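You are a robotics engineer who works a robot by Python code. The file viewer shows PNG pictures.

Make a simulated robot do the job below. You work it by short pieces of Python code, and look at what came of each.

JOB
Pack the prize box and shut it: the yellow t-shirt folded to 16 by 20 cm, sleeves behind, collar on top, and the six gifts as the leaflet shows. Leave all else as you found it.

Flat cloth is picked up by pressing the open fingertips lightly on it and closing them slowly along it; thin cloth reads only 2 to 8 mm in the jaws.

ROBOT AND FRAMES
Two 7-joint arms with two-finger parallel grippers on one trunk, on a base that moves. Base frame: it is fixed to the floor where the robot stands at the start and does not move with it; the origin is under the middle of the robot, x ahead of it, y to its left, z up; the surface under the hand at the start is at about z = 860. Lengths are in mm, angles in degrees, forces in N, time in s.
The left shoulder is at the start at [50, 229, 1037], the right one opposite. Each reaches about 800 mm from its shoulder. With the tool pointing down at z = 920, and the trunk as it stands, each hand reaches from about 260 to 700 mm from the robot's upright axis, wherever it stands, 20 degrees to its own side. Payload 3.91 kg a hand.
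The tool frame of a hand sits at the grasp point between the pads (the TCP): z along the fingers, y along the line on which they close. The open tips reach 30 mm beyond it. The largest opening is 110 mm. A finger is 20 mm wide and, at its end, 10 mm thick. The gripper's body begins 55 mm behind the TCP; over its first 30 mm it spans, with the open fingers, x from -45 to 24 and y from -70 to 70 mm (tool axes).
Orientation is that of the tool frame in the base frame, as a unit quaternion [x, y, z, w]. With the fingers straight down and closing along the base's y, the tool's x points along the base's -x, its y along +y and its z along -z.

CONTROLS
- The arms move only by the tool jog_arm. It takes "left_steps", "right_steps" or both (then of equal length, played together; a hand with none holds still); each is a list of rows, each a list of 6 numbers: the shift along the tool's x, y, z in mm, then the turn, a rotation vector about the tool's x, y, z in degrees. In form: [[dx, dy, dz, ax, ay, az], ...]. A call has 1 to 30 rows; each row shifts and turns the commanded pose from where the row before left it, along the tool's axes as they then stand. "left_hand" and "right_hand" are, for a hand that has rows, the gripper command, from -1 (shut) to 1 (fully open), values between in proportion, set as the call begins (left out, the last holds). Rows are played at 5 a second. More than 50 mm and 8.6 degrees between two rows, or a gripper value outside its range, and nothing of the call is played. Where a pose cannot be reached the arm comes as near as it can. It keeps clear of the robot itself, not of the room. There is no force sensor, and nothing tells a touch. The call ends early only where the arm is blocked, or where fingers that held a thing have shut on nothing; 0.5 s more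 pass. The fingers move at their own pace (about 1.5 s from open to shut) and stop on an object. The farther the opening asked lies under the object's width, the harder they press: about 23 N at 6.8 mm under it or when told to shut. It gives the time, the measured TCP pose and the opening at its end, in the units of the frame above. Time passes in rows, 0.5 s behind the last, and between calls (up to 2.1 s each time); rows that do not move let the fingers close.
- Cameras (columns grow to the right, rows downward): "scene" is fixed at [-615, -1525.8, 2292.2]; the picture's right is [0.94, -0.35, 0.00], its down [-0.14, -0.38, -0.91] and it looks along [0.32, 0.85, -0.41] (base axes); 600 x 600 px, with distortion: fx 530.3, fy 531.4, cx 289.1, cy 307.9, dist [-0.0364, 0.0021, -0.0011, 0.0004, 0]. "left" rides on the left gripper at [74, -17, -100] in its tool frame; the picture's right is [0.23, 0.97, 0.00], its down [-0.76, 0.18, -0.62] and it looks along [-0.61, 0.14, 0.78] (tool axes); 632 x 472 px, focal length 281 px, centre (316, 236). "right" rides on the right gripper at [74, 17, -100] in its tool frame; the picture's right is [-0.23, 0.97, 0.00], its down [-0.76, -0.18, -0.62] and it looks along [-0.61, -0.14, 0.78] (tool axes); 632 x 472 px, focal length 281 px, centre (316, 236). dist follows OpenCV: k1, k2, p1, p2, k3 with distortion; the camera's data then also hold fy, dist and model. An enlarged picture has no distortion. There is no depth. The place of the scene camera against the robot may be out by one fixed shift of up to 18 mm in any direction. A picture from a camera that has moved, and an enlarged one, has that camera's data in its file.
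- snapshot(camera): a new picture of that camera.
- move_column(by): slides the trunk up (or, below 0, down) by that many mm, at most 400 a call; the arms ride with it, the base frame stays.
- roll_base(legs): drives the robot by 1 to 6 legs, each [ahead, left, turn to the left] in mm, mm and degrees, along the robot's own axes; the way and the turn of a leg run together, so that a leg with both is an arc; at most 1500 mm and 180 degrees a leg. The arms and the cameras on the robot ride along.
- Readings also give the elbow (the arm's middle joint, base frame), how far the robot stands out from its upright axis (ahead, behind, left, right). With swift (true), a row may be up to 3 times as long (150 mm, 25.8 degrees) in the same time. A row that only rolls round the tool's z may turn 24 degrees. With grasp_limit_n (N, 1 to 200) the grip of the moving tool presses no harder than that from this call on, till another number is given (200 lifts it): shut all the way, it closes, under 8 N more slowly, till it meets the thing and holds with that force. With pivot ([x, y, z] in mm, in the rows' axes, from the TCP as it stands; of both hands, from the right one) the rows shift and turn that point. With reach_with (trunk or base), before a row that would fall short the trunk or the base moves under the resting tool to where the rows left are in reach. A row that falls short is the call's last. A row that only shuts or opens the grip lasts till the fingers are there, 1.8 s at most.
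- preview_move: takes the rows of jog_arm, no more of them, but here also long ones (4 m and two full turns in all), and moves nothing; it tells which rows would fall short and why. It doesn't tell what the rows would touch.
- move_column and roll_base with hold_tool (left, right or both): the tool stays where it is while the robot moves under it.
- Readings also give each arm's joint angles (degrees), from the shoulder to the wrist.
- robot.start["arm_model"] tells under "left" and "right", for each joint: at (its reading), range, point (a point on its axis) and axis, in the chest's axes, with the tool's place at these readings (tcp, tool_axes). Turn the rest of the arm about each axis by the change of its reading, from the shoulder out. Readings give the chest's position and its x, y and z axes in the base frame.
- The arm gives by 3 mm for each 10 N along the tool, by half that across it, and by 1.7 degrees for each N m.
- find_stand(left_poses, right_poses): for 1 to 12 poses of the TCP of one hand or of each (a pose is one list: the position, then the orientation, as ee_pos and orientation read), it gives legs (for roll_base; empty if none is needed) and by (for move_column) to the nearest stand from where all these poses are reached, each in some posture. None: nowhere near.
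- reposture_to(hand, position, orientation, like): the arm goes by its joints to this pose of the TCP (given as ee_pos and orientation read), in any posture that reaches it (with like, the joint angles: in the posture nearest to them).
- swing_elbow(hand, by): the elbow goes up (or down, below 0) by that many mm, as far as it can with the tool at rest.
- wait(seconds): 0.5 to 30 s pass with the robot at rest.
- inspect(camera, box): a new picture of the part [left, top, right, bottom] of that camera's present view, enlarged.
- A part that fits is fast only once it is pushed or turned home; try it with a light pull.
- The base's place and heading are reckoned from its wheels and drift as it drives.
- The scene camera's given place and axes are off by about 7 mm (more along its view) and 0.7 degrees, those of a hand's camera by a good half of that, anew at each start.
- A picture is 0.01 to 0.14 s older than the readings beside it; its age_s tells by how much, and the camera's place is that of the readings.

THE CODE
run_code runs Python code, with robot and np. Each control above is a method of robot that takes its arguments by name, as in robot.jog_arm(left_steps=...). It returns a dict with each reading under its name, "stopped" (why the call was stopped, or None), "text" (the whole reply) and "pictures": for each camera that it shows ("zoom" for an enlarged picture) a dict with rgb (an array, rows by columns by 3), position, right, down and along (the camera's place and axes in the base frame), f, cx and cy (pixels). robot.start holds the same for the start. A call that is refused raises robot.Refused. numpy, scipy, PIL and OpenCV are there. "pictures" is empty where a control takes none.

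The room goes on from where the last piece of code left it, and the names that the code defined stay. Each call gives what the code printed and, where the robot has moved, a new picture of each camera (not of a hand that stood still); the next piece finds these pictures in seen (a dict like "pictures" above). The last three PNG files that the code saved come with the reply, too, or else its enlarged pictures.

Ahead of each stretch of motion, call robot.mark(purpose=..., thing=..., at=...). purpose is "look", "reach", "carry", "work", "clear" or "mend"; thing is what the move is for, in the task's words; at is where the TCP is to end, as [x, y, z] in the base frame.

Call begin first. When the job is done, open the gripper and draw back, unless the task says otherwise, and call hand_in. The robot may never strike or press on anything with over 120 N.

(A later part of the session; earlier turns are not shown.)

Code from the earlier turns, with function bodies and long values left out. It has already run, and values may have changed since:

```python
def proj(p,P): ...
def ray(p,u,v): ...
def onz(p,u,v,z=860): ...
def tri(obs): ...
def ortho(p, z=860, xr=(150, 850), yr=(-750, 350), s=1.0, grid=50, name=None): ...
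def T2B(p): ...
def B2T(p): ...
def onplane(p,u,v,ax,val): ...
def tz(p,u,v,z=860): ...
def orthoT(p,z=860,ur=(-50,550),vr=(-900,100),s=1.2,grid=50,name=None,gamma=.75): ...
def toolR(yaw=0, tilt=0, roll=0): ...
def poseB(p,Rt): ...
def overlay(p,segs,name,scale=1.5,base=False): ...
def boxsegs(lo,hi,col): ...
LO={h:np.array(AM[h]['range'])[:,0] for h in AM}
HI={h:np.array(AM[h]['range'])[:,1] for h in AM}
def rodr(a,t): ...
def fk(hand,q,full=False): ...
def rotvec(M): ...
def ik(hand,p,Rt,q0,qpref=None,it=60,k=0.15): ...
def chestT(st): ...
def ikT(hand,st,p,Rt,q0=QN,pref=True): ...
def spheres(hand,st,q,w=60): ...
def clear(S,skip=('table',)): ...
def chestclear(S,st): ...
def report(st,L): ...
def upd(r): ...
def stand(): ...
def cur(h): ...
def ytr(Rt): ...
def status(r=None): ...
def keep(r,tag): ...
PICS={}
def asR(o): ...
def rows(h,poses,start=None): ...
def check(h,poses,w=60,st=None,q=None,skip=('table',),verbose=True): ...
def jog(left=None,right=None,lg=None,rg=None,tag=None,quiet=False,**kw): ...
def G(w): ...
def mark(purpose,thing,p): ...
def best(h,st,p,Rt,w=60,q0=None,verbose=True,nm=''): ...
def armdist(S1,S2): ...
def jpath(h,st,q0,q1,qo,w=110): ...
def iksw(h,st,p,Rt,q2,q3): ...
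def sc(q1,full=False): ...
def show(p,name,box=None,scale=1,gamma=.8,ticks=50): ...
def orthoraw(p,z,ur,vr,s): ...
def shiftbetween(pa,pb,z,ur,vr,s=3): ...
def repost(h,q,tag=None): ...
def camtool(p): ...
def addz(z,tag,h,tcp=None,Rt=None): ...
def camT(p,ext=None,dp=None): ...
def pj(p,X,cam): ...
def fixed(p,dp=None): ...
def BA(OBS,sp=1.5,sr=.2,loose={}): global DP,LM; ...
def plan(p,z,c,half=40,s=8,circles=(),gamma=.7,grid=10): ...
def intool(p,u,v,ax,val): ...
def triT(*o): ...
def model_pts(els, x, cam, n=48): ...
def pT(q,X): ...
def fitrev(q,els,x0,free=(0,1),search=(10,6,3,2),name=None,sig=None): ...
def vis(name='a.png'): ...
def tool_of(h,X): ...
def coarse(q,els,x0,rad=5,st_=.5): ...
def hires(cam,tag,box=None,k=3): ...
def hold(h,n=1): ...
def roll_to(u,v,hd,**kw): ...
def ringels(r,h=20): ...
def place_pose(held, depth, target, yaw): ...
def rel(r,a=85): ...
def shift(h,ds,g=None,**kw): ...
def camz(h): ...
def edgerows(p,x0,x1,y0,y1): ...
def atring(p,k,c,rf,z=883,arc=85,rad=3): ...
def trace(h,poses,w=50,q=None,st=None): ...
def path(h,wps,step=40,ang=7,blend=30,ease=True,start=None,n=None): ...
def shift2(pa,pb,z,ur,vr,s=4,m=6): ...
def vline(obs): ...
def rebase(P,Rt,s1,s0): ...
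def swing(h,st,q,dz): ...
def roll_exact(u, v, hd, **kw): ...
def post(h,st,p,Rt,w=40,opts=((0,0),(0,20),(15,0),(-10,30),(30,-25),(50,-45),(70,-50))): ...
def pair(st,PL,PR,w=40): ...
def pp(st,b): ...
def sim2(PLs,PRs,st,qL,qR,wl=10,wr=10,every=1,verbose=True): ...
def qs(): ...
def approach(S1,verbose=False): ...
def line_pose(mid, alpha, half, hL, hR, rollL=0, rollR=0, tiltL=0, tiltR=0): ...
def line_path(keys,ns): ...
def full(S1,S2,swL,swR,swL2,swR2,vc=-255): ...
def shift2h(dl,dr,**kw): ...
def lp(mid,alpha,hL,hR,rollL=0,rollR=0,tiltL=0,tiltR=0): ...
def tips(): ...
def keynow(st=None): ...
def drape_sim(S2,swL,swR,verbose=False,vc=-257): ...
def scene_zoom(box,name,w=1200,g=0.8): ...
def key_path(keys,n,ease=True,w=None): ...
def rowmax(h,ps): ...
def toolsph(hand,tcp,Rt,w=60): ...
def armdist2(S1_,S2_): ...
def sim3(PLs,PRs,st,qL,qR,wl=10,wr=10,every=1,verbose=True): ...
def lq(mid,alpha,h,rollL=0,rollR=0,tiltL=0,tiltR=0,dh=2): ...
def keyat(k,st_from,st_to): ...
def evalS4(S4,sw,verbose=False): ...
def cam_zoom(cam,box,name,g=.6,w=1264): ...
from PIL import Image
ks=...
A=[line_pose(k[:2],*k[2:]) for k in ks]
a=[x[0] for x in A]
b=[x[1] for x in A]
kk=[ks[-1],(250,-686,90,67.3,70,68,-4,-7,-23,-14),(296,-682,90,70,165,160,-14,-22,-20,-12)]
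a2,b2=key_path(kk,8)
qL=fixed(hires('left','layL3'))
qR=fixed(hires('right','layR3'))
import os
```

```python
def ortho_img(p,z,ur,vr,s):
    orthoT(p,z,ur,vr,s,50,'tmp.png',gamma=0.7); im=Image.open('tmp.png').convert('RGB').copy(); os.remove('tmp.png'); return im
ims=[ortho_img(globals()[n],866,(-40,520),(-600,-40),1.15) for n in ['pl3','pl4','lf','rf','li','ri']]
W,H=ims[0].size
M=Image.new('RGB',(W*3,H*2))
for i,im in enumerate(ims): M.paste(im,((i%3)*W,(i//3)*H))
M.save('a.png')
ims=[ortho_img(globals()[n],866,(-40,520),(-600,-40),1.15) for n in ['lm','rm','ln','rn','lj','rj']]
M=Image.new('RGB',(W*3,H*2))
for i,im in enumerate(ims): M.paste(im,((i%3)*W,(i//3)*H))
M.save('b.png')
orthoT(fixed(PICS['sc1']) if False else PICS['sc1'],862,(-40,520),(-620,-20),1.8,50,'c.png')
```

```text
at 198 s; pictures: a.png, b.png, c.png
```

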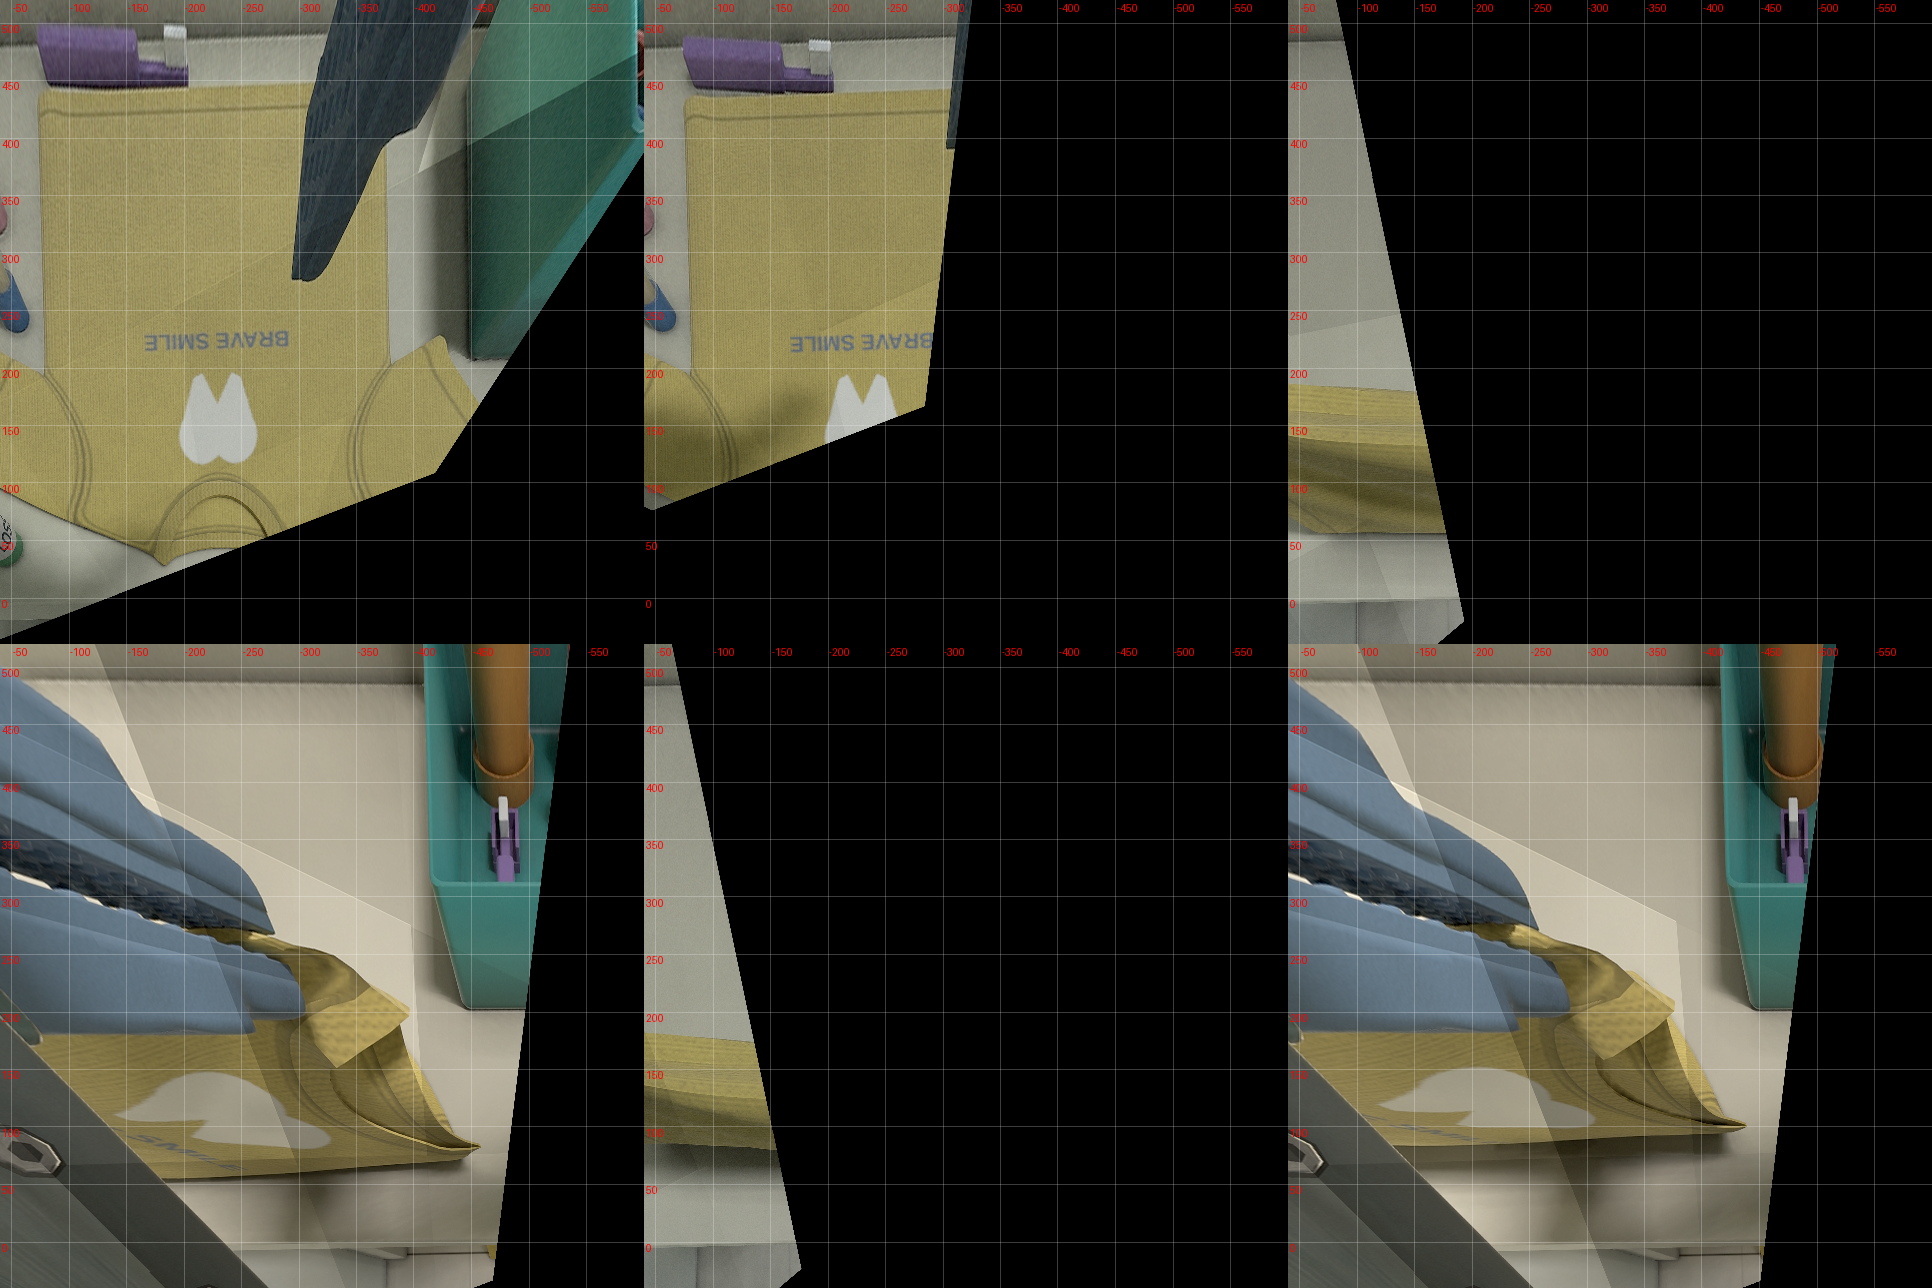

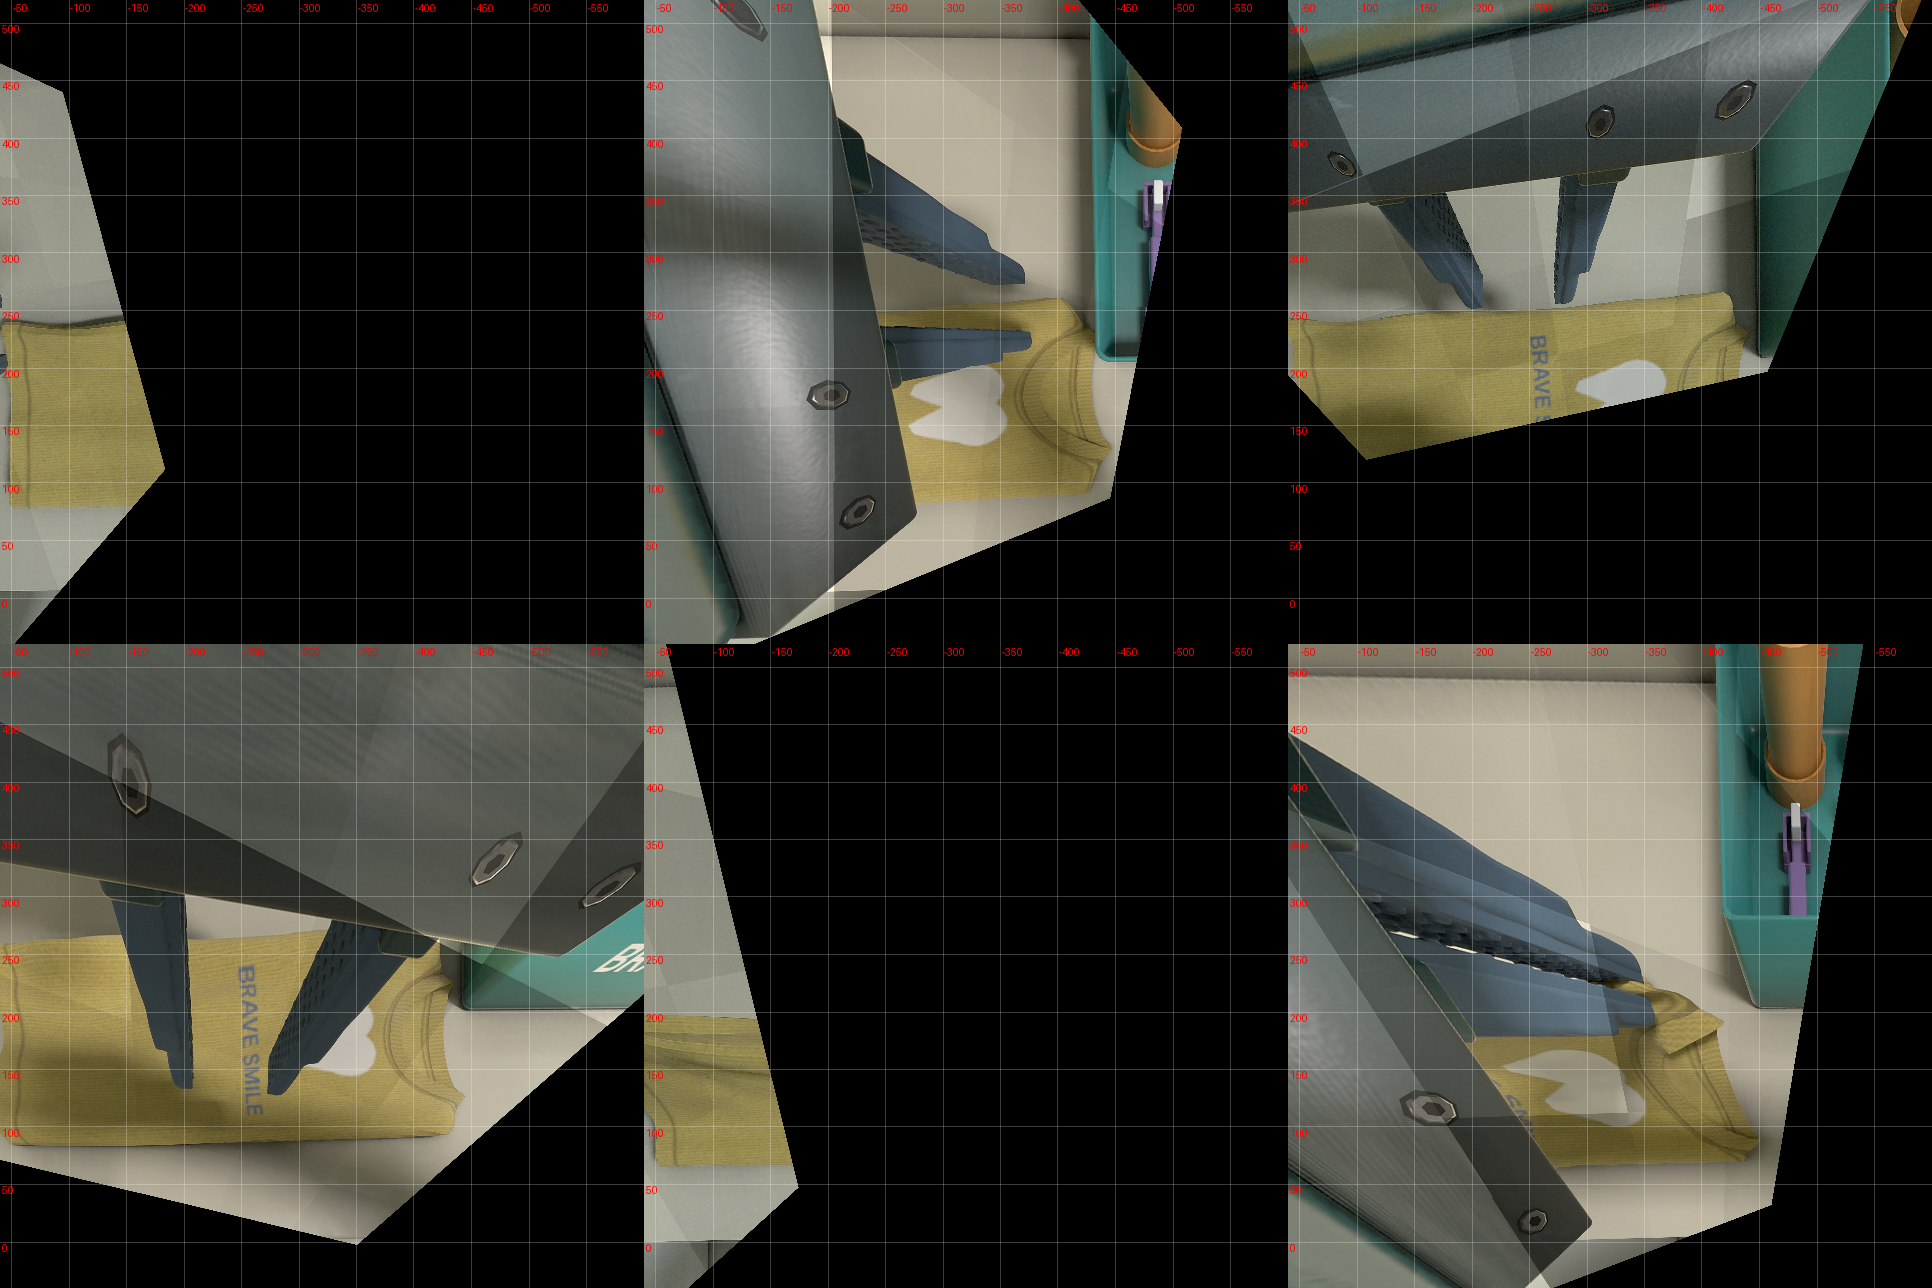

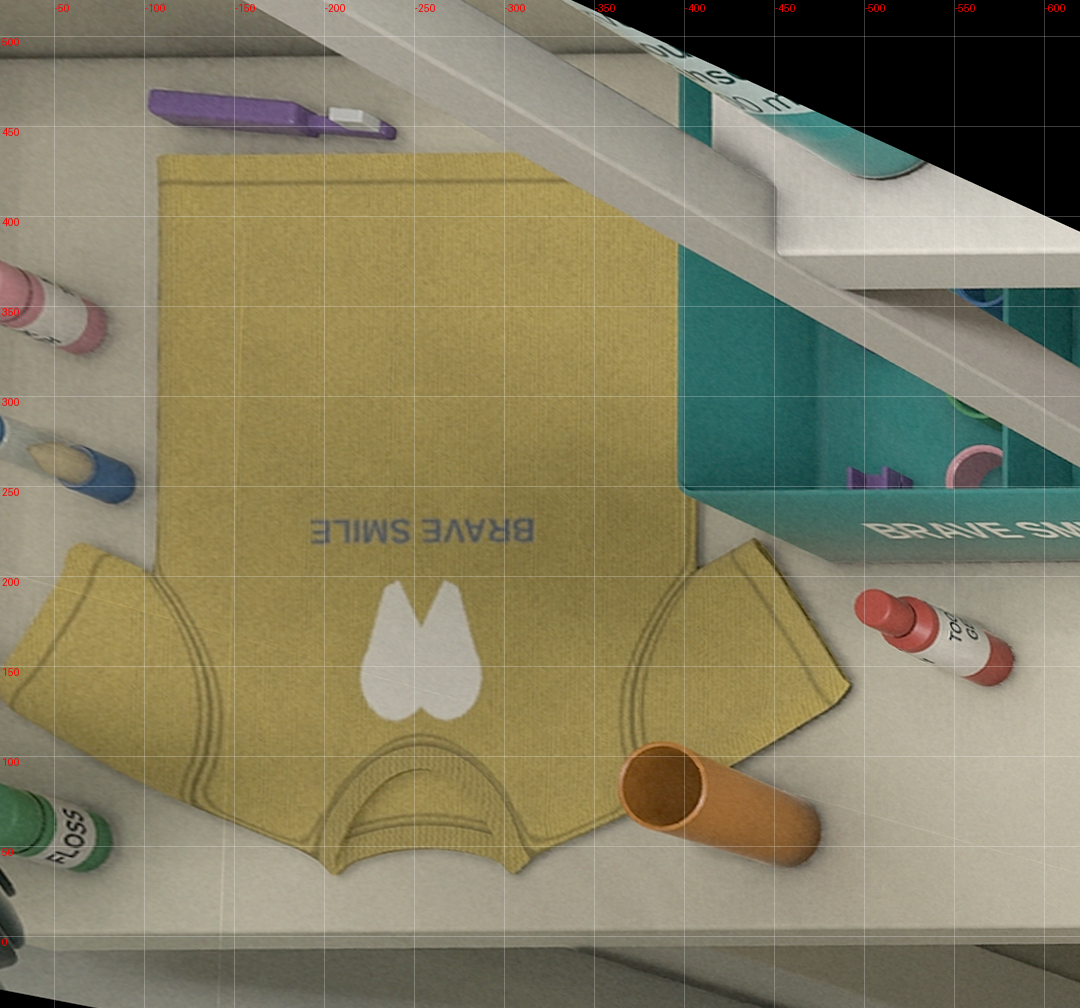

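```python
L2=fixed(PICS['layL2']);R2=fixed(PICS['layR2']);L3=fixed(PICS['layL3']);R3=fixed(PICS['layR3'])
show(R3,'a.png',box=(820,560,1120,900),scale=3.5,gamma=0.7,ticks=20)
show(R3,'b.png',box=(740,260,1440,620),scale=2.2,gamma=0.6,ticks=20)
show(L3,'c.png',box=(640,0,1420,620),scale=2,gamma=0.6,ticks=20)
```

```text
at 198 s; pictures: a.png, b.png, c.png
```

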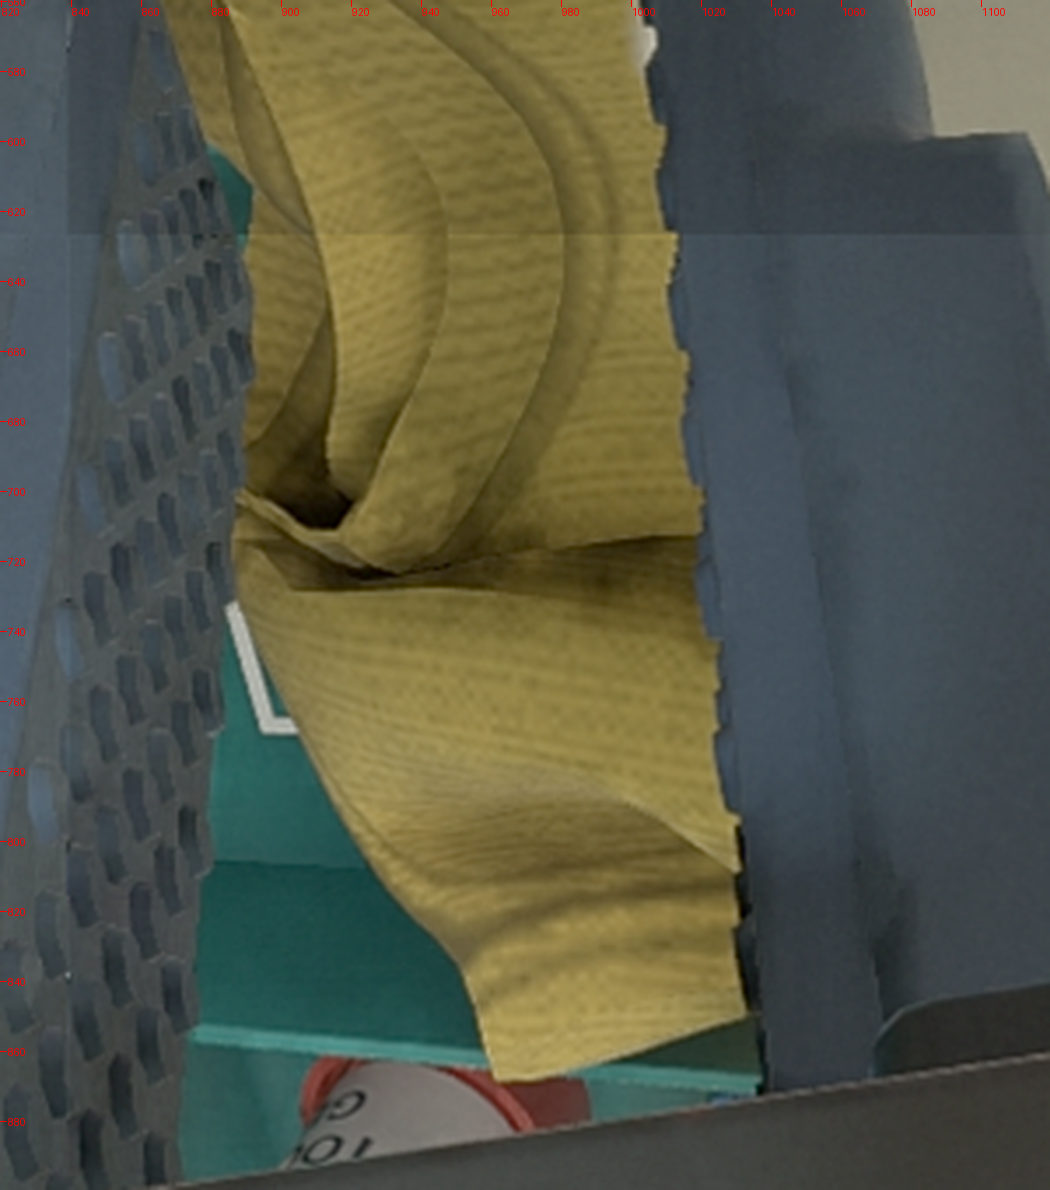

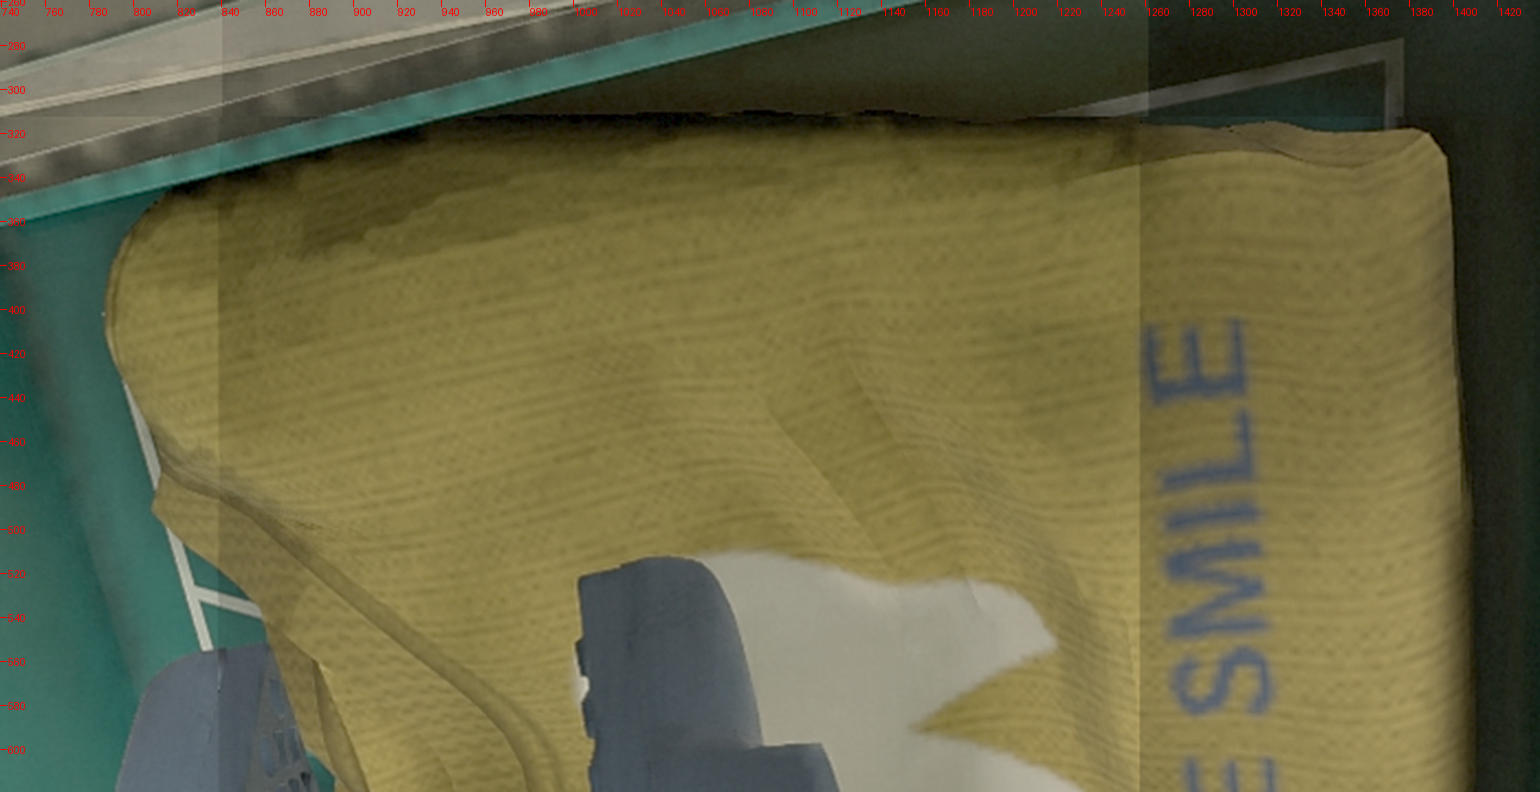

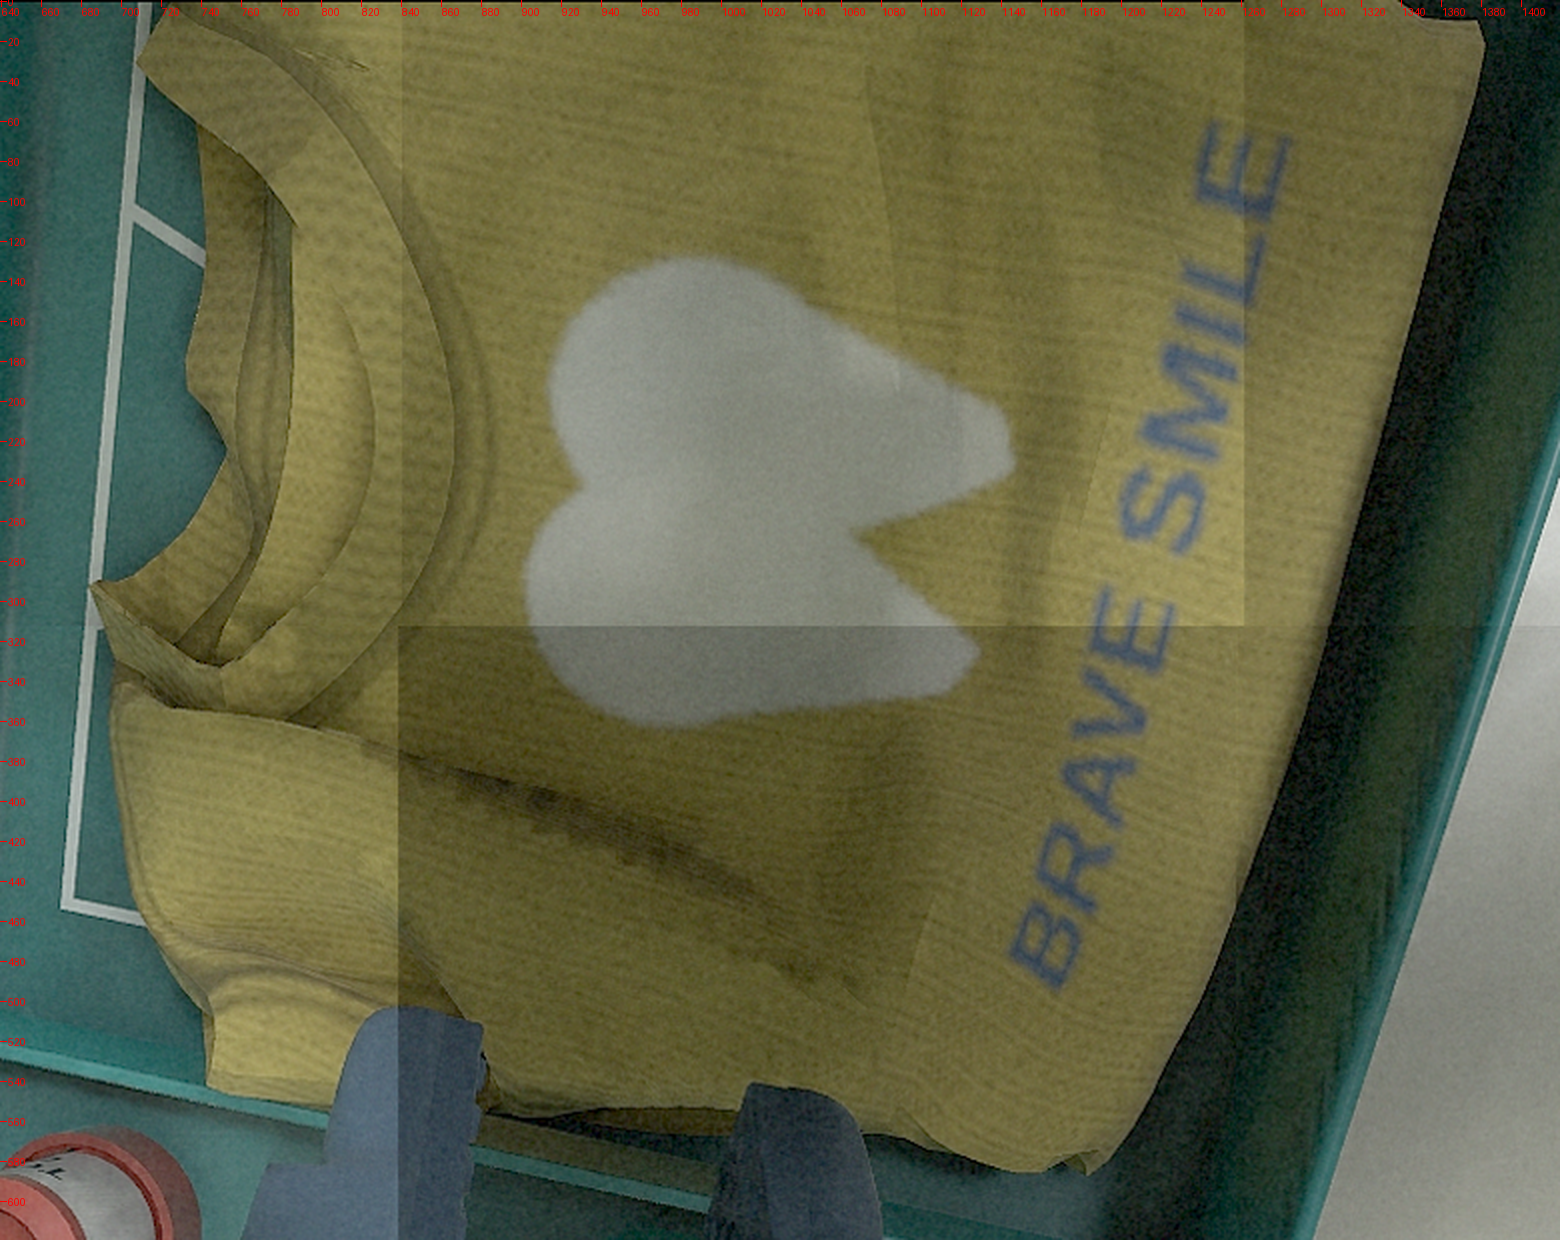

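```python
pts={'sleeve corner':((746,538),(961,868)),'collar tip L':((685,291),(887,700)),'collar tip R':((708,31),(809,491)),'collar front':((866,225),(981,630)),
 'collar inner':((826,215),(948,630)),'back band':((786,200),(914,645)),'tooth notch':((1066,268),(1152,591)),'tooth R':((1145,228),(1220,551)),
 'ridge top':((725,353),(903,727)),'seam':((746,503),(951,832)),'E':((1243,60),(1259,406)),'FR corner':((1377,12),(1390,322)),'collar bend':((747,332),(917,711)),'notch':((752,224),(892,614)),'ridge mid':((860,485),(1015,797))}
for k,(a_,b_) in pts.items(): print(k,triT((L3,*a_),(R3,*b_)))
# floor reference
print('outline FL',triT((L3,670,453),(R3,895,769)))
print('outline far R2/R3 corner front right',onplane(R3,1377,278,2,866.5).round(1))
```

```text
sleeve corner (array([ 376.5, -590.4,  915. ]), array([1.4, 1.4]))
collar tip L (array([ 407.1, -658.3,  899.4]), array([4.6, 4.6]))
collar tip R (array([ 424. , -737.4,  879.3]), array([0.5, 0.5]))
collar front (array([ 355.5, -687.8,  900.8]), array([1.2, 1.2]))
collar inner (array([ 368.2, -688.2,  901.1]), array([1.1, 1.1]))
back band (array([ 376.7, -687.8,  912.1]), array([1.2, 1.2]))
tooth notch (array([ 297.3, -691.4,  882.2]), array([1.1, 1.1]))
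tooth R (array([ 275.2, -705.3,  885.6]), array([0.1, 0.1]))
ridge top (array([ 398.4, -644.5,  897.1]), array([0.9, 0.9]))
seam (array([ 382.4, -600.2,  905.4]), array([2., 2.]))
E (array([ 260.6, -748.5,  893.5]), array([0.2, 0.2]))
FR corner (array([ 229.4, -764.2,  893.6]), array([0.2, 0.2]))
collar bend (array([ 391.2, -651.9,  896.7]), array([0.1, 0.1]))
notch (array([ 401.5, -686. ,  879.8]), array([0.5, 0.5]))
ridge mid (array([ 350.1, -615. ,  899.8]), array([5.3, 5.3]))
outline FL (array([ 425.3, -607.1,  873. ]), array([0.9, 0.9]))
outline far R2/R3 corner front right [ 233.  -772.3  866.5]
at 198 s; pictures: none, as the robot has not moved
```

```python
def tipP(u,v,z,yaw,tilt,roll):
    Rt=toolR(yaw,tilt,roll); return (np.array([u,v,z],float)-30*Rt[:,2],Rt)
print(LO,HI)
wl=[tipP(388,-632,940,0,15,0)]
a=path('left',wl); n=len(a); print(n)
b=path('right',[(np.array([255,-752,1140.]),toolR(80,-5,-45))],n=n)
q1=sim3(a,b,stand(),*qs(),36,22,every=2)
Ls=[tipP(390,-632,892,0,15,0),tipP(365,-640,960,-15,25,0),tipP(300,-685,1005,-45,42,0),tipP(280,-700,1000,-55,40,0),tipP(310,-675,1003,-40,40,-15),tipP(365,-620,955,-15,22,-22),tipP(390,-606,897,0,12,-20)]
q2=sim3(Ls,[b[-1]]*len(Ls),stand(),*q1,8,22)
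```

```text
{'left': array([ -66.,  -23., -147.,    2., -164., -115., -172.]), 'right': array([ -66.,  -23., -147.,    2., -164., -115., -172.])} {'left': array([170., 147., 147., 144., 164., 115., 172.]), 'right': array([170., 147., 147., 144., 164., 115., 172.])}
16
0 L [ 293 -603 1055] [  54   -6  -23   76   24 -104  132] [  72 -363 1064] (52, 'ledge', 9) 0 |R [ 284 -746 1055] [  57    7  -33   79   18 -105  -74] [ -34 -794 1076] (17, 'post', 12) 145 0 ad 25 12 9
2 L [ 305 -607 1043] [  57   -6  -27   69   26 -102  121] [  82 -362 1079] (45, 'ledge', 9) 0 |R [ 280 -747 1066] [  56    8  -32   83   17 -105  -72] [ -38 -798 1072] (6, 'post', 12) 146 0 ad 13 12 13
4 L [ 318 -611 1030] [ 61  -6 -30  61  28 -99 108] [  91 -366 1096] (45, 'ledge', 9) 0 |R [ 276 -748 1079] [  55    9  -31   87   16 -105  -71] [ -42 -802 1069] (-5, 'post', 12) 147 0 ad 6 12 13
6 L [ 331 -615 1017] [ 65  -7 -34  51  30 -95  95] [  96 -374 1115] (53, 'ledge', 9) 0 |R [ 271 -749 1092] [  54   10  -31   91   16 -105  -69] [ -45 -805 1066] (-15, 'post', 12) 147 0 ad 17 12 14
8 L [ 344 -620 1004] [ 69  -9 -38  41  30 -91  81] [  98 -388 1136] (49, 'gifts', 19) 0 |R [ 267 -750 1105] [  53   10  -30   94   15 -105  -68] [ -49 -808 1063] (-20, 'post', 12) 148 0 ad 37 12 14
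10 L [ 357 -624  992] [ 74 -13 -40  26  31 -84  66] [  95 -409 1163] (38, 'gifts', 19) 0 |R [ 263 -751 1118] [  53   11  -29   97   14 -104  -66] [ -51 -810 1060] (-20, 'post', 12) 149 0 ad 58 9 13
12 L [ 370 -629  979] [ 76 -16 -43  17  29 -79  52] [  88 -426 1177] (26, 'gifts', 19) 9 |R [ 258 -751 1130] [  52   11  -28  100   13 -104  -65] [ -54 -813 1058] (-20, 'post', 12) 149 0 ad 63 9 13
14 L [ 379 -631  971] [ 75 -16 -44  19  27 -79  46] [  87 -424 1168] (18, 'gifts', 19) 19 |R [ 256 -752 1138] [  52   12  -28  102   12 -103  -64] [ -55 -814 1057] (-20, 'post', 12) 149 0 ad 68 9 13
15 L [ 380 -632  969] [ 74 -16 -43  19  26 -79  44] [  87 -424 1167] (17, 'gifts', 19) 20 |R [ 255 -752 1140] [  52   12  -28  103   12 -103  -64] [ -56 -814 1057] (-20, 'post', 12) 149 0 ad 70 9 13
0 L [ 382 -632  921] [ 70 -15 -45  19  25 -74  45] [  82 -420 1143] (4, 'gifts', 20) 30 |R [ 255 -752 1140] [  52   12  -28  103   12 -103  -64] [ -56 -814 1057] (-20, 'post', 12) 149 0 ad 86 9 19
1 L [ 353 -637  987] [ 65  -7 -47  48  24 -82  39] [  93 -381 1115] (52, 'gifts', 19) 0 |R [ 255 -752 1140] [  52   12  -28  103   12 -103  -64] [ -56 -814 1057] (-20, 'post', 12) 149 0 ad 48 9 14
2 L [ 286 -671 1027] [ 55   3 -51  81  28 -75  24] [  87 -321 1064] (96, 'boxF', 12) 0 |R [ 255 -752 1140] [  52   12  -28  103   12 -103  -64] [ -56 -814 1057] (-20, 'post', 12) 149 0 ad 46 13 15
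3 L [ 269 -684 1023] [ 56   3 -51  79  36 -74  14] [  89 -323 1067] (84, 'boxF', 16) 0 |R [ 255 -752 1140] [  52   12  -28  103   12 -103  -64] [ -56 -814 1057] (-20, 'post', 12) 149 0 ad 39 13 15
4 L [ 299 -658 1025] [ 53   4 -43  78  37 -72  26] [  83 -312 1055] (97, 'ledge', 9) 0 |R [ 255 -752 1140] [  52   12  -28  103   12 -103  -64] [ -56 -814 1057] (-20, 'post', 12) 149 0 ad 69 13 15
5 L [ 357 -607  981] [ 57   3 -37  59  39 -76  35] [  93 -323 1075] (32, 'gifts', 19) 0 |R [ 255 -752 1140] [  52   12  -28  103   12 -103  -64] [ -56 -814 1057] (-20, 'post', 12) 149 0 ad 139 13 19
6 L [ 384 -596  925] [ 63  -4 -35  34  38 -70  38] [  98 -359 1106] (-6, 'gifts', 20) 0 |R [ 255 -752 1140] [  52   12  -28  103   12 -103  -64] [ -56 -814 1057] (-20, 'post', 12) 149 0 ad 170 12 19
at 198 s; pictures: none, as the robot has not moved
```

```python
def show1(h,poses,w,q,st):
    for p_,R_ in poses:
        q,e=ikT(h,st,p_,R_,q,False); S=spheres(h,st,q,w); print(' ',h[0],(p_+30*R_[:,2]).round().astype(int),ytr(R_).round().astype(int),q.round().astype(int),S[4,:3].round().astype(int),clear(S),chestclear(S,st),round(e))
    return q
st=stand()
for yw,ti in ((-10,22),(-10,28),(-15,25)):
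    a=path('left',[tipP(384,-632,935,yw,ti,0)]); q=check('left',a,36)
    show1('left',[tipP(390,-632,892,yw,ti,0)],36,q,st)
for P,o in (((190,-715,1110),(0,40,0)),((170,-720,1090),(10,35,0)),((200,-720,1100),(20,35,-10))):
    b=path('right',[(np.array(P,float),toolR(*o))]); q=check('right',b,22); show1('right',b[-1:],22,q,st)
```

```text
left rows 17 clear (19, 'gifts', 19, 16) ikerr 0.0 chest 103 margin 11 q_end [ 70. -11. -51.  30.  30. -75.  40.]
  l [ 390 -632  892] [-10  22   0] [ 74 -19 -50   8  31 -61  34] [  75 -439 1163] (5, 'gifts', 20) 115 1
left rows 17 clear (19, 'gifts', 19, 15) ikerr 0.0 chest 102 margin 11 q_end [ 66.  -6. -55.  43.  26. -75.  46.]
  l [ 390 -632  892] [-10  28   0] [ 65 -10 -56  33  26 -67  45] [  86 -393 1114] (4, 'gifts', 20) 117 0
left rows 18 clear (19, 'gifts', 19, 17) ikerr 0.0 chest 102 margin 11 q_end [ 67.  -7. -53.  39.  30. -75.  38.]
  l [ 390 -632  892] [-15  25   0] [ 66 -10 -53  29  30 -66  36] [  88 -397 1122] (4, 'gifts', 20) 119 0
right rows 16 clear (-11, 'post', 12, 2) ikerr 0.0 chest 37 margin 1 q_end [  36.  -10.   -8.  117.   -1. -114.   -5.]
  r [ 209 -715 1087] [ 0 40  0] [  36  -10   -8  117   -1 -114   -5] [ -82 -692  996] (30, 'post', 13) 37 0
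right rows 15 clear (-13, 'post', 12, 2) ikerr 2.1 chest 95 margin 0 q_end [  36.    6.  -14.  118.   23. -115.    3.]
  r [ 187 -717 1065] [10 35  0] [  36    6  -14  118   23 -115    3] [ -99 -776  995] (19, 'post', 13) 95 0
right rows 13 clear (-13, 'post', 12, 2) ikerr 0.0 chest 64 margin 1 q_end [  38.   -4.   -9.  112.    9. -114.  -21.]
  r [ 218 -718 1076] [ 20  35 -10] [  38   -4   -9  112    9 -114  -21] [ -77 -725 1002] (27, 'post', 13) 64 0
at 198 s; pictures: none, as the robot has not moved
```

```python
a=path('left',[tipP(352,-615,985,35,8,-8),tipP(378,-632,935,-10,26,0)],step=45,ang=8); n=len(a); print(n)
b=path('right',[(np.array([285,-738,1075.]),toolR(55,12,-25)),(np.array([225,-715,1120.]),toolR(5,52,0))],n=n)
print(rowmax('left',a),rowmax('right',b))
q1=sim3(a,b,stand(),*qs(),36,22,every=1)
Ls=[tipP(390,-632,892,-10,26,0),tipP(365,-640,960,-20,32,0),tipP(300,-685,1005,-45,44,0),tipP(280,-700,1000,-55,42,0),tipP(310,-675,1003,-40,42,-15),tipP(365,-620,955,-15,30,-20),tipP(390,-606,897,-5,26,-15)]
q2=sim3(Ls,[b[-1]]*len(Ls),stand(),*q1,8,22)
```

```text
16
(np.float64(9.7), np.float64(7.5)) (np.float64(8.8), np.float64(6.8))
0 L [ 293 -602 1055] [  54   -6  -24   76   24 -104  132] [  73 -363 1066] (52, 'ledge', 9) 0 |R [ 285 -745 1054] [  57    7  -32   78   18 -105  -72] [ -33 -791 1076] (15, 'post', 12) 143 0 ad 25 12 9
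1 L [ 299 -604 1050] [  56   -6  -25   72   25 -103  126] [  79 -363 1075] (48, 'ledge', 9) 0 |R [ 285 -744 1058] [  56    6  -30   79   17 -105  -68] [ -33 -788 1073] (8, 'post', 12) 141 0 ad 24 12 11
2 L [ 307 -605 1045] [  58   -6  -27   67   26 -102  120] [  86 -365 1087] (45, 'ledge', 9) 0 |R [ 285 -742 1062] [  55    5  -27   80   17 -105  -63] [ -34 -784 1070] (1, 'post', 12) 137 0 ad 15 12 14
3 L [ 315 -607 1039] [  61   -6  -30   62   27 -101  113] [  91 -368 1099] (46, 'ledge', 9) 0 |R [ 285 -741 1067] [  54    4  -25   81   16 -105  -58] [ -35 -779 1066] (-5, 'post', 12) 133 0 ad 6 12 14
4 L [ 322 -609 1033] [  64   -6  -32   56   28 -100  105] [  95 -372 1111] (49, 'ledge', 9) 0 |R [ 285 -739 1072] [  54    3  -23   82   15 -105  -53] [ -36 -774 1063] (-7, 'post', 12) 129 0 ad 1 12 14
5 L [ 330 -610 1027] [ 66  -7 -34  50  28 -98  98] [  98 -378 1124] (55, 'ledge', 9) 0 |R [ 282 -737 1077] [  52    2  -20   85   15 -105  -48] [ -39 -770 1056] (-3, 'post', 12) 123 0 ad 3 12 15
6 L [ 337 -612 1021] [ 69  -9 -37  44  28 -96  91] [  99 -386 1137] (60, 'ledge', 8) 0 |R [ 276 -734 1082] [  50    2  -18   88   14 -105  -43] [ -44 -765 1047] (2, 'post', 12) 116 0 ad 8 12 15
7 L [ 344 -614 1015] [ 71 -10 -39  38  28 -94  83] [  99 -395 1149] (59, 'gifts', 19) 0 |R [ 269 -732 1087] [  48    1  -15   92   14 -105  -38] [ -50 -759 1038] (9, 'post', 12) 107 0 ad 18 12 15
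8 L [ 349 -616 1008] [ 71 -11 -41  37  28 -91  77] [  98 -398 1150] (52, 'gifts', 19) 0 |R [ 262 -729 1092] [  46   -1  -13   96   13 -104  -34] [ -56 -751 1029] (16, 'post', 12) 98 0 ad 18 12 20
9 L [ 352 -619  999] [ 70 -10 -43  37  27 -89  71] [  97 -396 1144] (44, 'gifts', 19) 0 |R [ 255 -727 1097] [  43   -2  -11  100   12 -104  -29] [ -62 -743 1020] (19, 'post', 9) 88 0 ad 20 12 19
10 L [ 355 -621  991] [ 69 -10 -46  38  27 -87  65] [  96 -394 1138] (37, 'gifts', 19) 0 |R [ 249 -724 1102] [  41   -3   -9  103   11 -103  -25] [ -68 -733 1012] (21, 'post', 9) 76 0 ad 23 12 19
11 L [ 358 -624  983] [ 68  -9 -48  40  26 -84  59] [  95 -391 1132] (31, 'gifts', 19) 0 |R [ 242 -721 1107] [  39   -5   -8  107    9 -102  -20] [ -74 -722 1005] (26, 'post', 13) 64 0 ad 35 12 19
12 L [ 361 -626  974] [ 67  -8 -50  41  26 -81  54] [  94 -388 1126] (25, 'gifts', 19) 0 |R [ 235 -719 1112] [  37   -7   -7  110    7 -101  -16] [ -80 -710  998] (24, 'post', 13) 51 0 ad 49 9 19
13 L [ 363 -628  968] [ 66  -8 -51  41  26 -79  49] [  94 -385 1122] (21, 'gifts', 19) 0 |R [ 230 -717 1116] [  35   -9   -6  113    6 -100  -13] [ -86 -701  994] (24, 'post', 13) 41 0 ad 42 9 19
14 L [ 364 -629  964] [ 66  -8 -52  42  26 -78  46] [  94 -383 1119] (20, 'gifts', 19) 0 |R [ 227 -716 1119] [ 34 -10  -6 114   5 -99 -11] [ -89 -694  991] (25, 'post', 13) 34 0 ad 39 9 19
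15 L [ 365 -630  962] [ 66  -7 -52  42  26 -77  45] [  94 -382 1118] (19, 'gifts', 19) 0 |R [ 225 -715 1120] [ 34 -10  -5 115   4 -98 -10] [ -91 -691  989] (25, 'post', 13) 30 0 ad 37 9 19
0 L [ 377 -630  919] [ 66 -12 -53  28  26 -66  42] [  84 -403 1122] (18, 'gifts', 20) 0 |R [ 225 -715 1120] [ 34 -10  -5 115   4 -98 -10] [ -91 -691  989] (25, 'post', 13) 30 0 ad 42 9 19
1 L [ 350 -635  985] [ 62  -1 -54  59  26 -78  41] [  98 -349 1097] (51, 'gifts', 19) 0 |R [ 225 -715 1120] [ 34 -10  -5 115   4 -98 -10] [ -91 -691  989] (25, 'post', 13) 30 0 ad 45 9 20
2 L [ 285 -670 1027] [ 57   6 -56  82  30 -71  28] [  95 -307 1072] (91, 'boxF', 12) 0 |R [ 225 -715 1120] [ 34 -10  -5 115   4 -98 -10] [ -91 -691  989] (25, 'post', 13) 30 0 ad 4 13 19
3 L [ 268 -684 1022] [ 58   6 -56  81  38 -69  18] [  97 -309 1076] (84, 'boxF', 16) 0 |R [ 225 -715 1120] [ 34 -10  -5 115   4 -98 -10] [ -91 -691  989] (25, 'post', 13) 30 0 ad 4 13 19
4 L [ 298 -658 1025] [ 54   8 -49  80  39 -68  31] [  91 -297 1063] (95, 'boxF', 12) 0 |R [ 225 -715 1120] [ 34 -10  -5 115   4 -98 -10] [ -91 -691  989] (25, 'post', 13) 30 0 ad 24 13 19
5 L [ 353 -608  979] [ 55   7 -44  68  35 -71  44] [  92 -301 1064] (32, 'gifts', 19) 0 |R [ 225 -715 1120] [ 34 -10  -5 115   4 -98 -10] [ -91 -691  989] (25, 'post', 13) 30 0 ad 95 13 19
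6 L [ 378 -598  923] [ 57   2 -46  52  30 -67  48] [  90 -330 1073] (-7, 'gifts', 20) 0 |R [ 225 -715 1120] [ 34 -10  -5 115   4 -98 -10] [ -91 -691  989] (25, 'post', 13) 30 0 ad 104 9 19
at 198 s; pictures: none, as the robot has not moved
```

```python
a=path('left',[tipP(352,-612,985,35,8,-8),tipP(378,-632,935,-10,26,0)],step=45,ang=8); n=len(a); print(n)
b=path('right',[(np.array([285,-744,1095.]),toolR(90,-8,-36)),(np.array([262,-722,1135.]),toolR(88,-3,-52)),(np.array([170,-722,1135.]),toolR(80,0,-60))],n=n)
print(rowmax('left',a),rowmax('right',b))
q1=sim3(a,b,stand(),*qs(),36,22,every=1)
q2=sim3(Ls,[b[-1]]*len(Ls),stand(),*q1,8,22)
```

```text
16
(np.float64(9.6), np.float64(7.5)) (np.float64(19.5), np.float64(3.4))
0 L [ 293 -602 1055] [  54   -6  -24   76   24 -104  132] [  73 -363 1066] (52, 'ledge', 9) 0 |R [ 285 -746 1057] [  56    7  -33   79   18 -105  -74] [ -34 -795 1076] (17, 'post', 12) 145 0 ad 27 12 11
1 L [ 299 -603 1050] [  56   -6  -25   72   25 -103  126] [  79 -363 1075] (47, 'ledge', 9) 0 |R [ 285 -745 1065] [  56    8  -32   82   18 -104  -74] [ -37 -798 1073] (12, 'post', 12) 146 0 ad 19 12 13
2 L [ 307 -605 1045] [  58   -6  -27   67   26 -103  120] [  86 -364 1086] (45, 'ledge', 9) 0 |R [ 285 -745 1075] [  55    9  -31   85   18 -102  -73] [ -41 -801 1070] (7, 'post', 12) 146 0 ad 8 12 13
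3 L [ 315 -606 1039] [  61   -6  -30   62   27 -102  113] [  91 -367 1098] (45, 'ledge', 9) 0 |R [ 285 -744 1085] [  54    9  -30   88   18 -101  -73] [ -44 -803 1066] (1, 'post', 12) 147 0 ad 5 12 13
4 L [ 322 -607 1033] [  63   -6  -32   57   28 -100  105] [  96 -371 1110] (48, 'ledge', 9) 0 |R [ 283 -742 1095] [  53   10  -30   91   17 -100  -72] [ -48 -806 1062] (-5, 'post', 12) 146 0 ad 8 12 13
5 L [ 330 -608 1027] [ 66  -7 -34  51  28 -99  98] [  98 -377 1123] (53, 'ledge', 9) 0 |R [ 280 -739 1103] [ 52  10 -29  94  17 -98 -71] [ -52 -808 1057] (-12, 'post', 12) 146 0 ad 15 12 14
6 L [ 337 -610 1021] [ 69  -8 -37  45  28 -97  91] [ 100 -384 1135] (59, 'ledge', 8) 0 |R [ 275 -735 1112] [ 51  11 -29  98  17 -97 -70] [ -57 -809 1052] (-17, 'post', 12) 144 0 ad 24 12 14
7 L [ 344 -611 1015] [ 71  -9 -39  39  28 -94  83] [ 100 -392 1147] (59, 'gifts', 19) 0 |R [ 271 -730 1120] [ 49  11 -28 101  16 -96 -69] [ -62 -810 1046] (-14, 'post', 12) 143 0 ad 30 12 20
8 L [ 349 -613 1008] [ 71 -10 -41  38  28 -92  77] [  98 -395 1147] (52, 'gifts', 19) 0 |R [ 264 -726 1127] [ 48  12 -28 104  15 -95 -68] [ -68 -811 1040] (-11, 'post', 12) 141 0 ad 31 12 19
9 L [ 352 -616  999] [ 70 -10 -44  38  27 -89  71] [  97 -394 1143] (44, 'gifts', 19) 0 |R [ 253 -724 1132] [ 46  12 -28 108  14 -94 -67] [ -75 -812 1033] (-8, 'post', 12) 139 0 ad 36 12 19
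10 L [ 355 -619  991] [ 69  -9 -46  39  27 -87  65] [  96 -392 1137] (37, 'gifts', 19) 0 |R [ 238 -722 1135] [ 44  13 -28 113  12 -95 -65] [ -85 -815 1025] (-4, 'post', 12) 137 0 ad 48 12 19
11 L [ 358 -622  983] [ 68  -9 -48  40  26 -84  59] [  96 -390 1132] (30, 'gifts', 19) 0 |R [ 219 -722 1135] [ 41  14 -28 118  11 -96 -63] [ -97 -818 1016] (13, 'post', 12) 136 0 ad 62 9 16
12 L [ 361 -625  974] [ 67  -8 -50  41  26 -81  54] [  95 -387 1126] (24, 'gifts', 19) 0 |R [ 199 -722 1135] [ 38  15 -28 123   9 -96 -62] [-109 -820 1007] (34, 'post', 12) 131 0 ad 67 9 16
13 L [ 363 -627  968] [ 66  -8 -51  42  26 -79  49] [  94 -384 1122] (21, 'gifts', 19) 0 |R [ 185 -722 1135] [ 36  16 -28 127   7 -97 -60] [-118 -822 1001] (50, 'post', 12) 123 0 ad 73 9 16
14 L [ 364 -629  964] [ 66  -7 -52  42  26 -78  46] [  94 -383 1119] (20, 'gifts', 19) 0 |R [ 175 -722 1135] [ 35  17 -28 129   6 -98 -60] [-125 -823  997] (61, 'post', 12) 117 0 ad 78 9 16
15 L [ 365 -630  962] [ 66  -7 -52  42  26 -77  45] [  94 -382 1118] (19, 'gifts', 19) 0 |R [ 170 -722 1135] [ 35  17 -28 130   5 -98 -59] [-128 -824  995] (66, 'post', 12) 113 0 ad 81 9 16
0 L [ 377 -630  919] [ 66 -12 -53  28  26 -66  42] [  84 -403 1122] (18, 'gifts', 20) 0 |R [ 170 -722 1135] [ 35  17 -28 130   5 -98 -59] [-128 -824  995] (66, 'post', 12) 113 0 ad 96 9 16
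1 L [ 350 -635  985] [ 62  -1 -54  59  26 -78  41] [  98 -349 1097] (51, 'gifts', 19) 0 |R [ 170 -722 1135] [ 35  17 -28 130   5 -98 -59] [-128 -824  995] (66, 'post', 12) 113 0 ad 80 9 16
2 L [ 285 -670 1027] [ 57   6 -56  82  30 -71  28] [  96 -307 1072] (91, 'boxF', 12) 0 |R [ 170 -722 1135] [ 35  17 -28 130   5 -98 -59] [-128 -824  995] (66, 'post', 12) 113 0 ad 43 13 19
3 L [ 268 -684 1022] [ 58   6 -57  81  38 -69  18] [  98 -309 1076] (84, 'boxF', 16) 0 |R [ 170 -722 1135] [ 35  17 -28 130   5 -98 -59] [-128 -824  995] (66, 'post', 12) 113 0 ad 32 13 19
4 L [ 298 -658 1025] [ 54   8 -49  80  39 -68  31] [  92 -296 1063] (95, 'boxF', 12) 0 |R [ 170 -722 1135] [ 35  17 -28 130   5 -98 -59] [-128 -824  995] (66, 'post', 12) 113 0 ad 73 13 16
5 L [ 353 -608  979] [ 55   7 -44  68  35 -71  44] [  92 -301 1065] (32, 'gifts', 19) 0 |R [ 170 -722 1135] [ 35  17 -28 130   5 -98 -59] [-128 -824  995] (66, 'post', 12) 113 0 ad 146 12 19
6 L [ 378 -598  923] [ 57   2 -46  52  30 -67  48] [  90 -330 1073] (-7, 'gifts', 20) 0 |R [ 170 -722 1135] [ 35  17 -28 130   5 -98 -59] [-128 -824  995] (66, 'post', 12) 113 0 ad 153 9 16
at 198 s; pictures: none, as the robot has not moved
```

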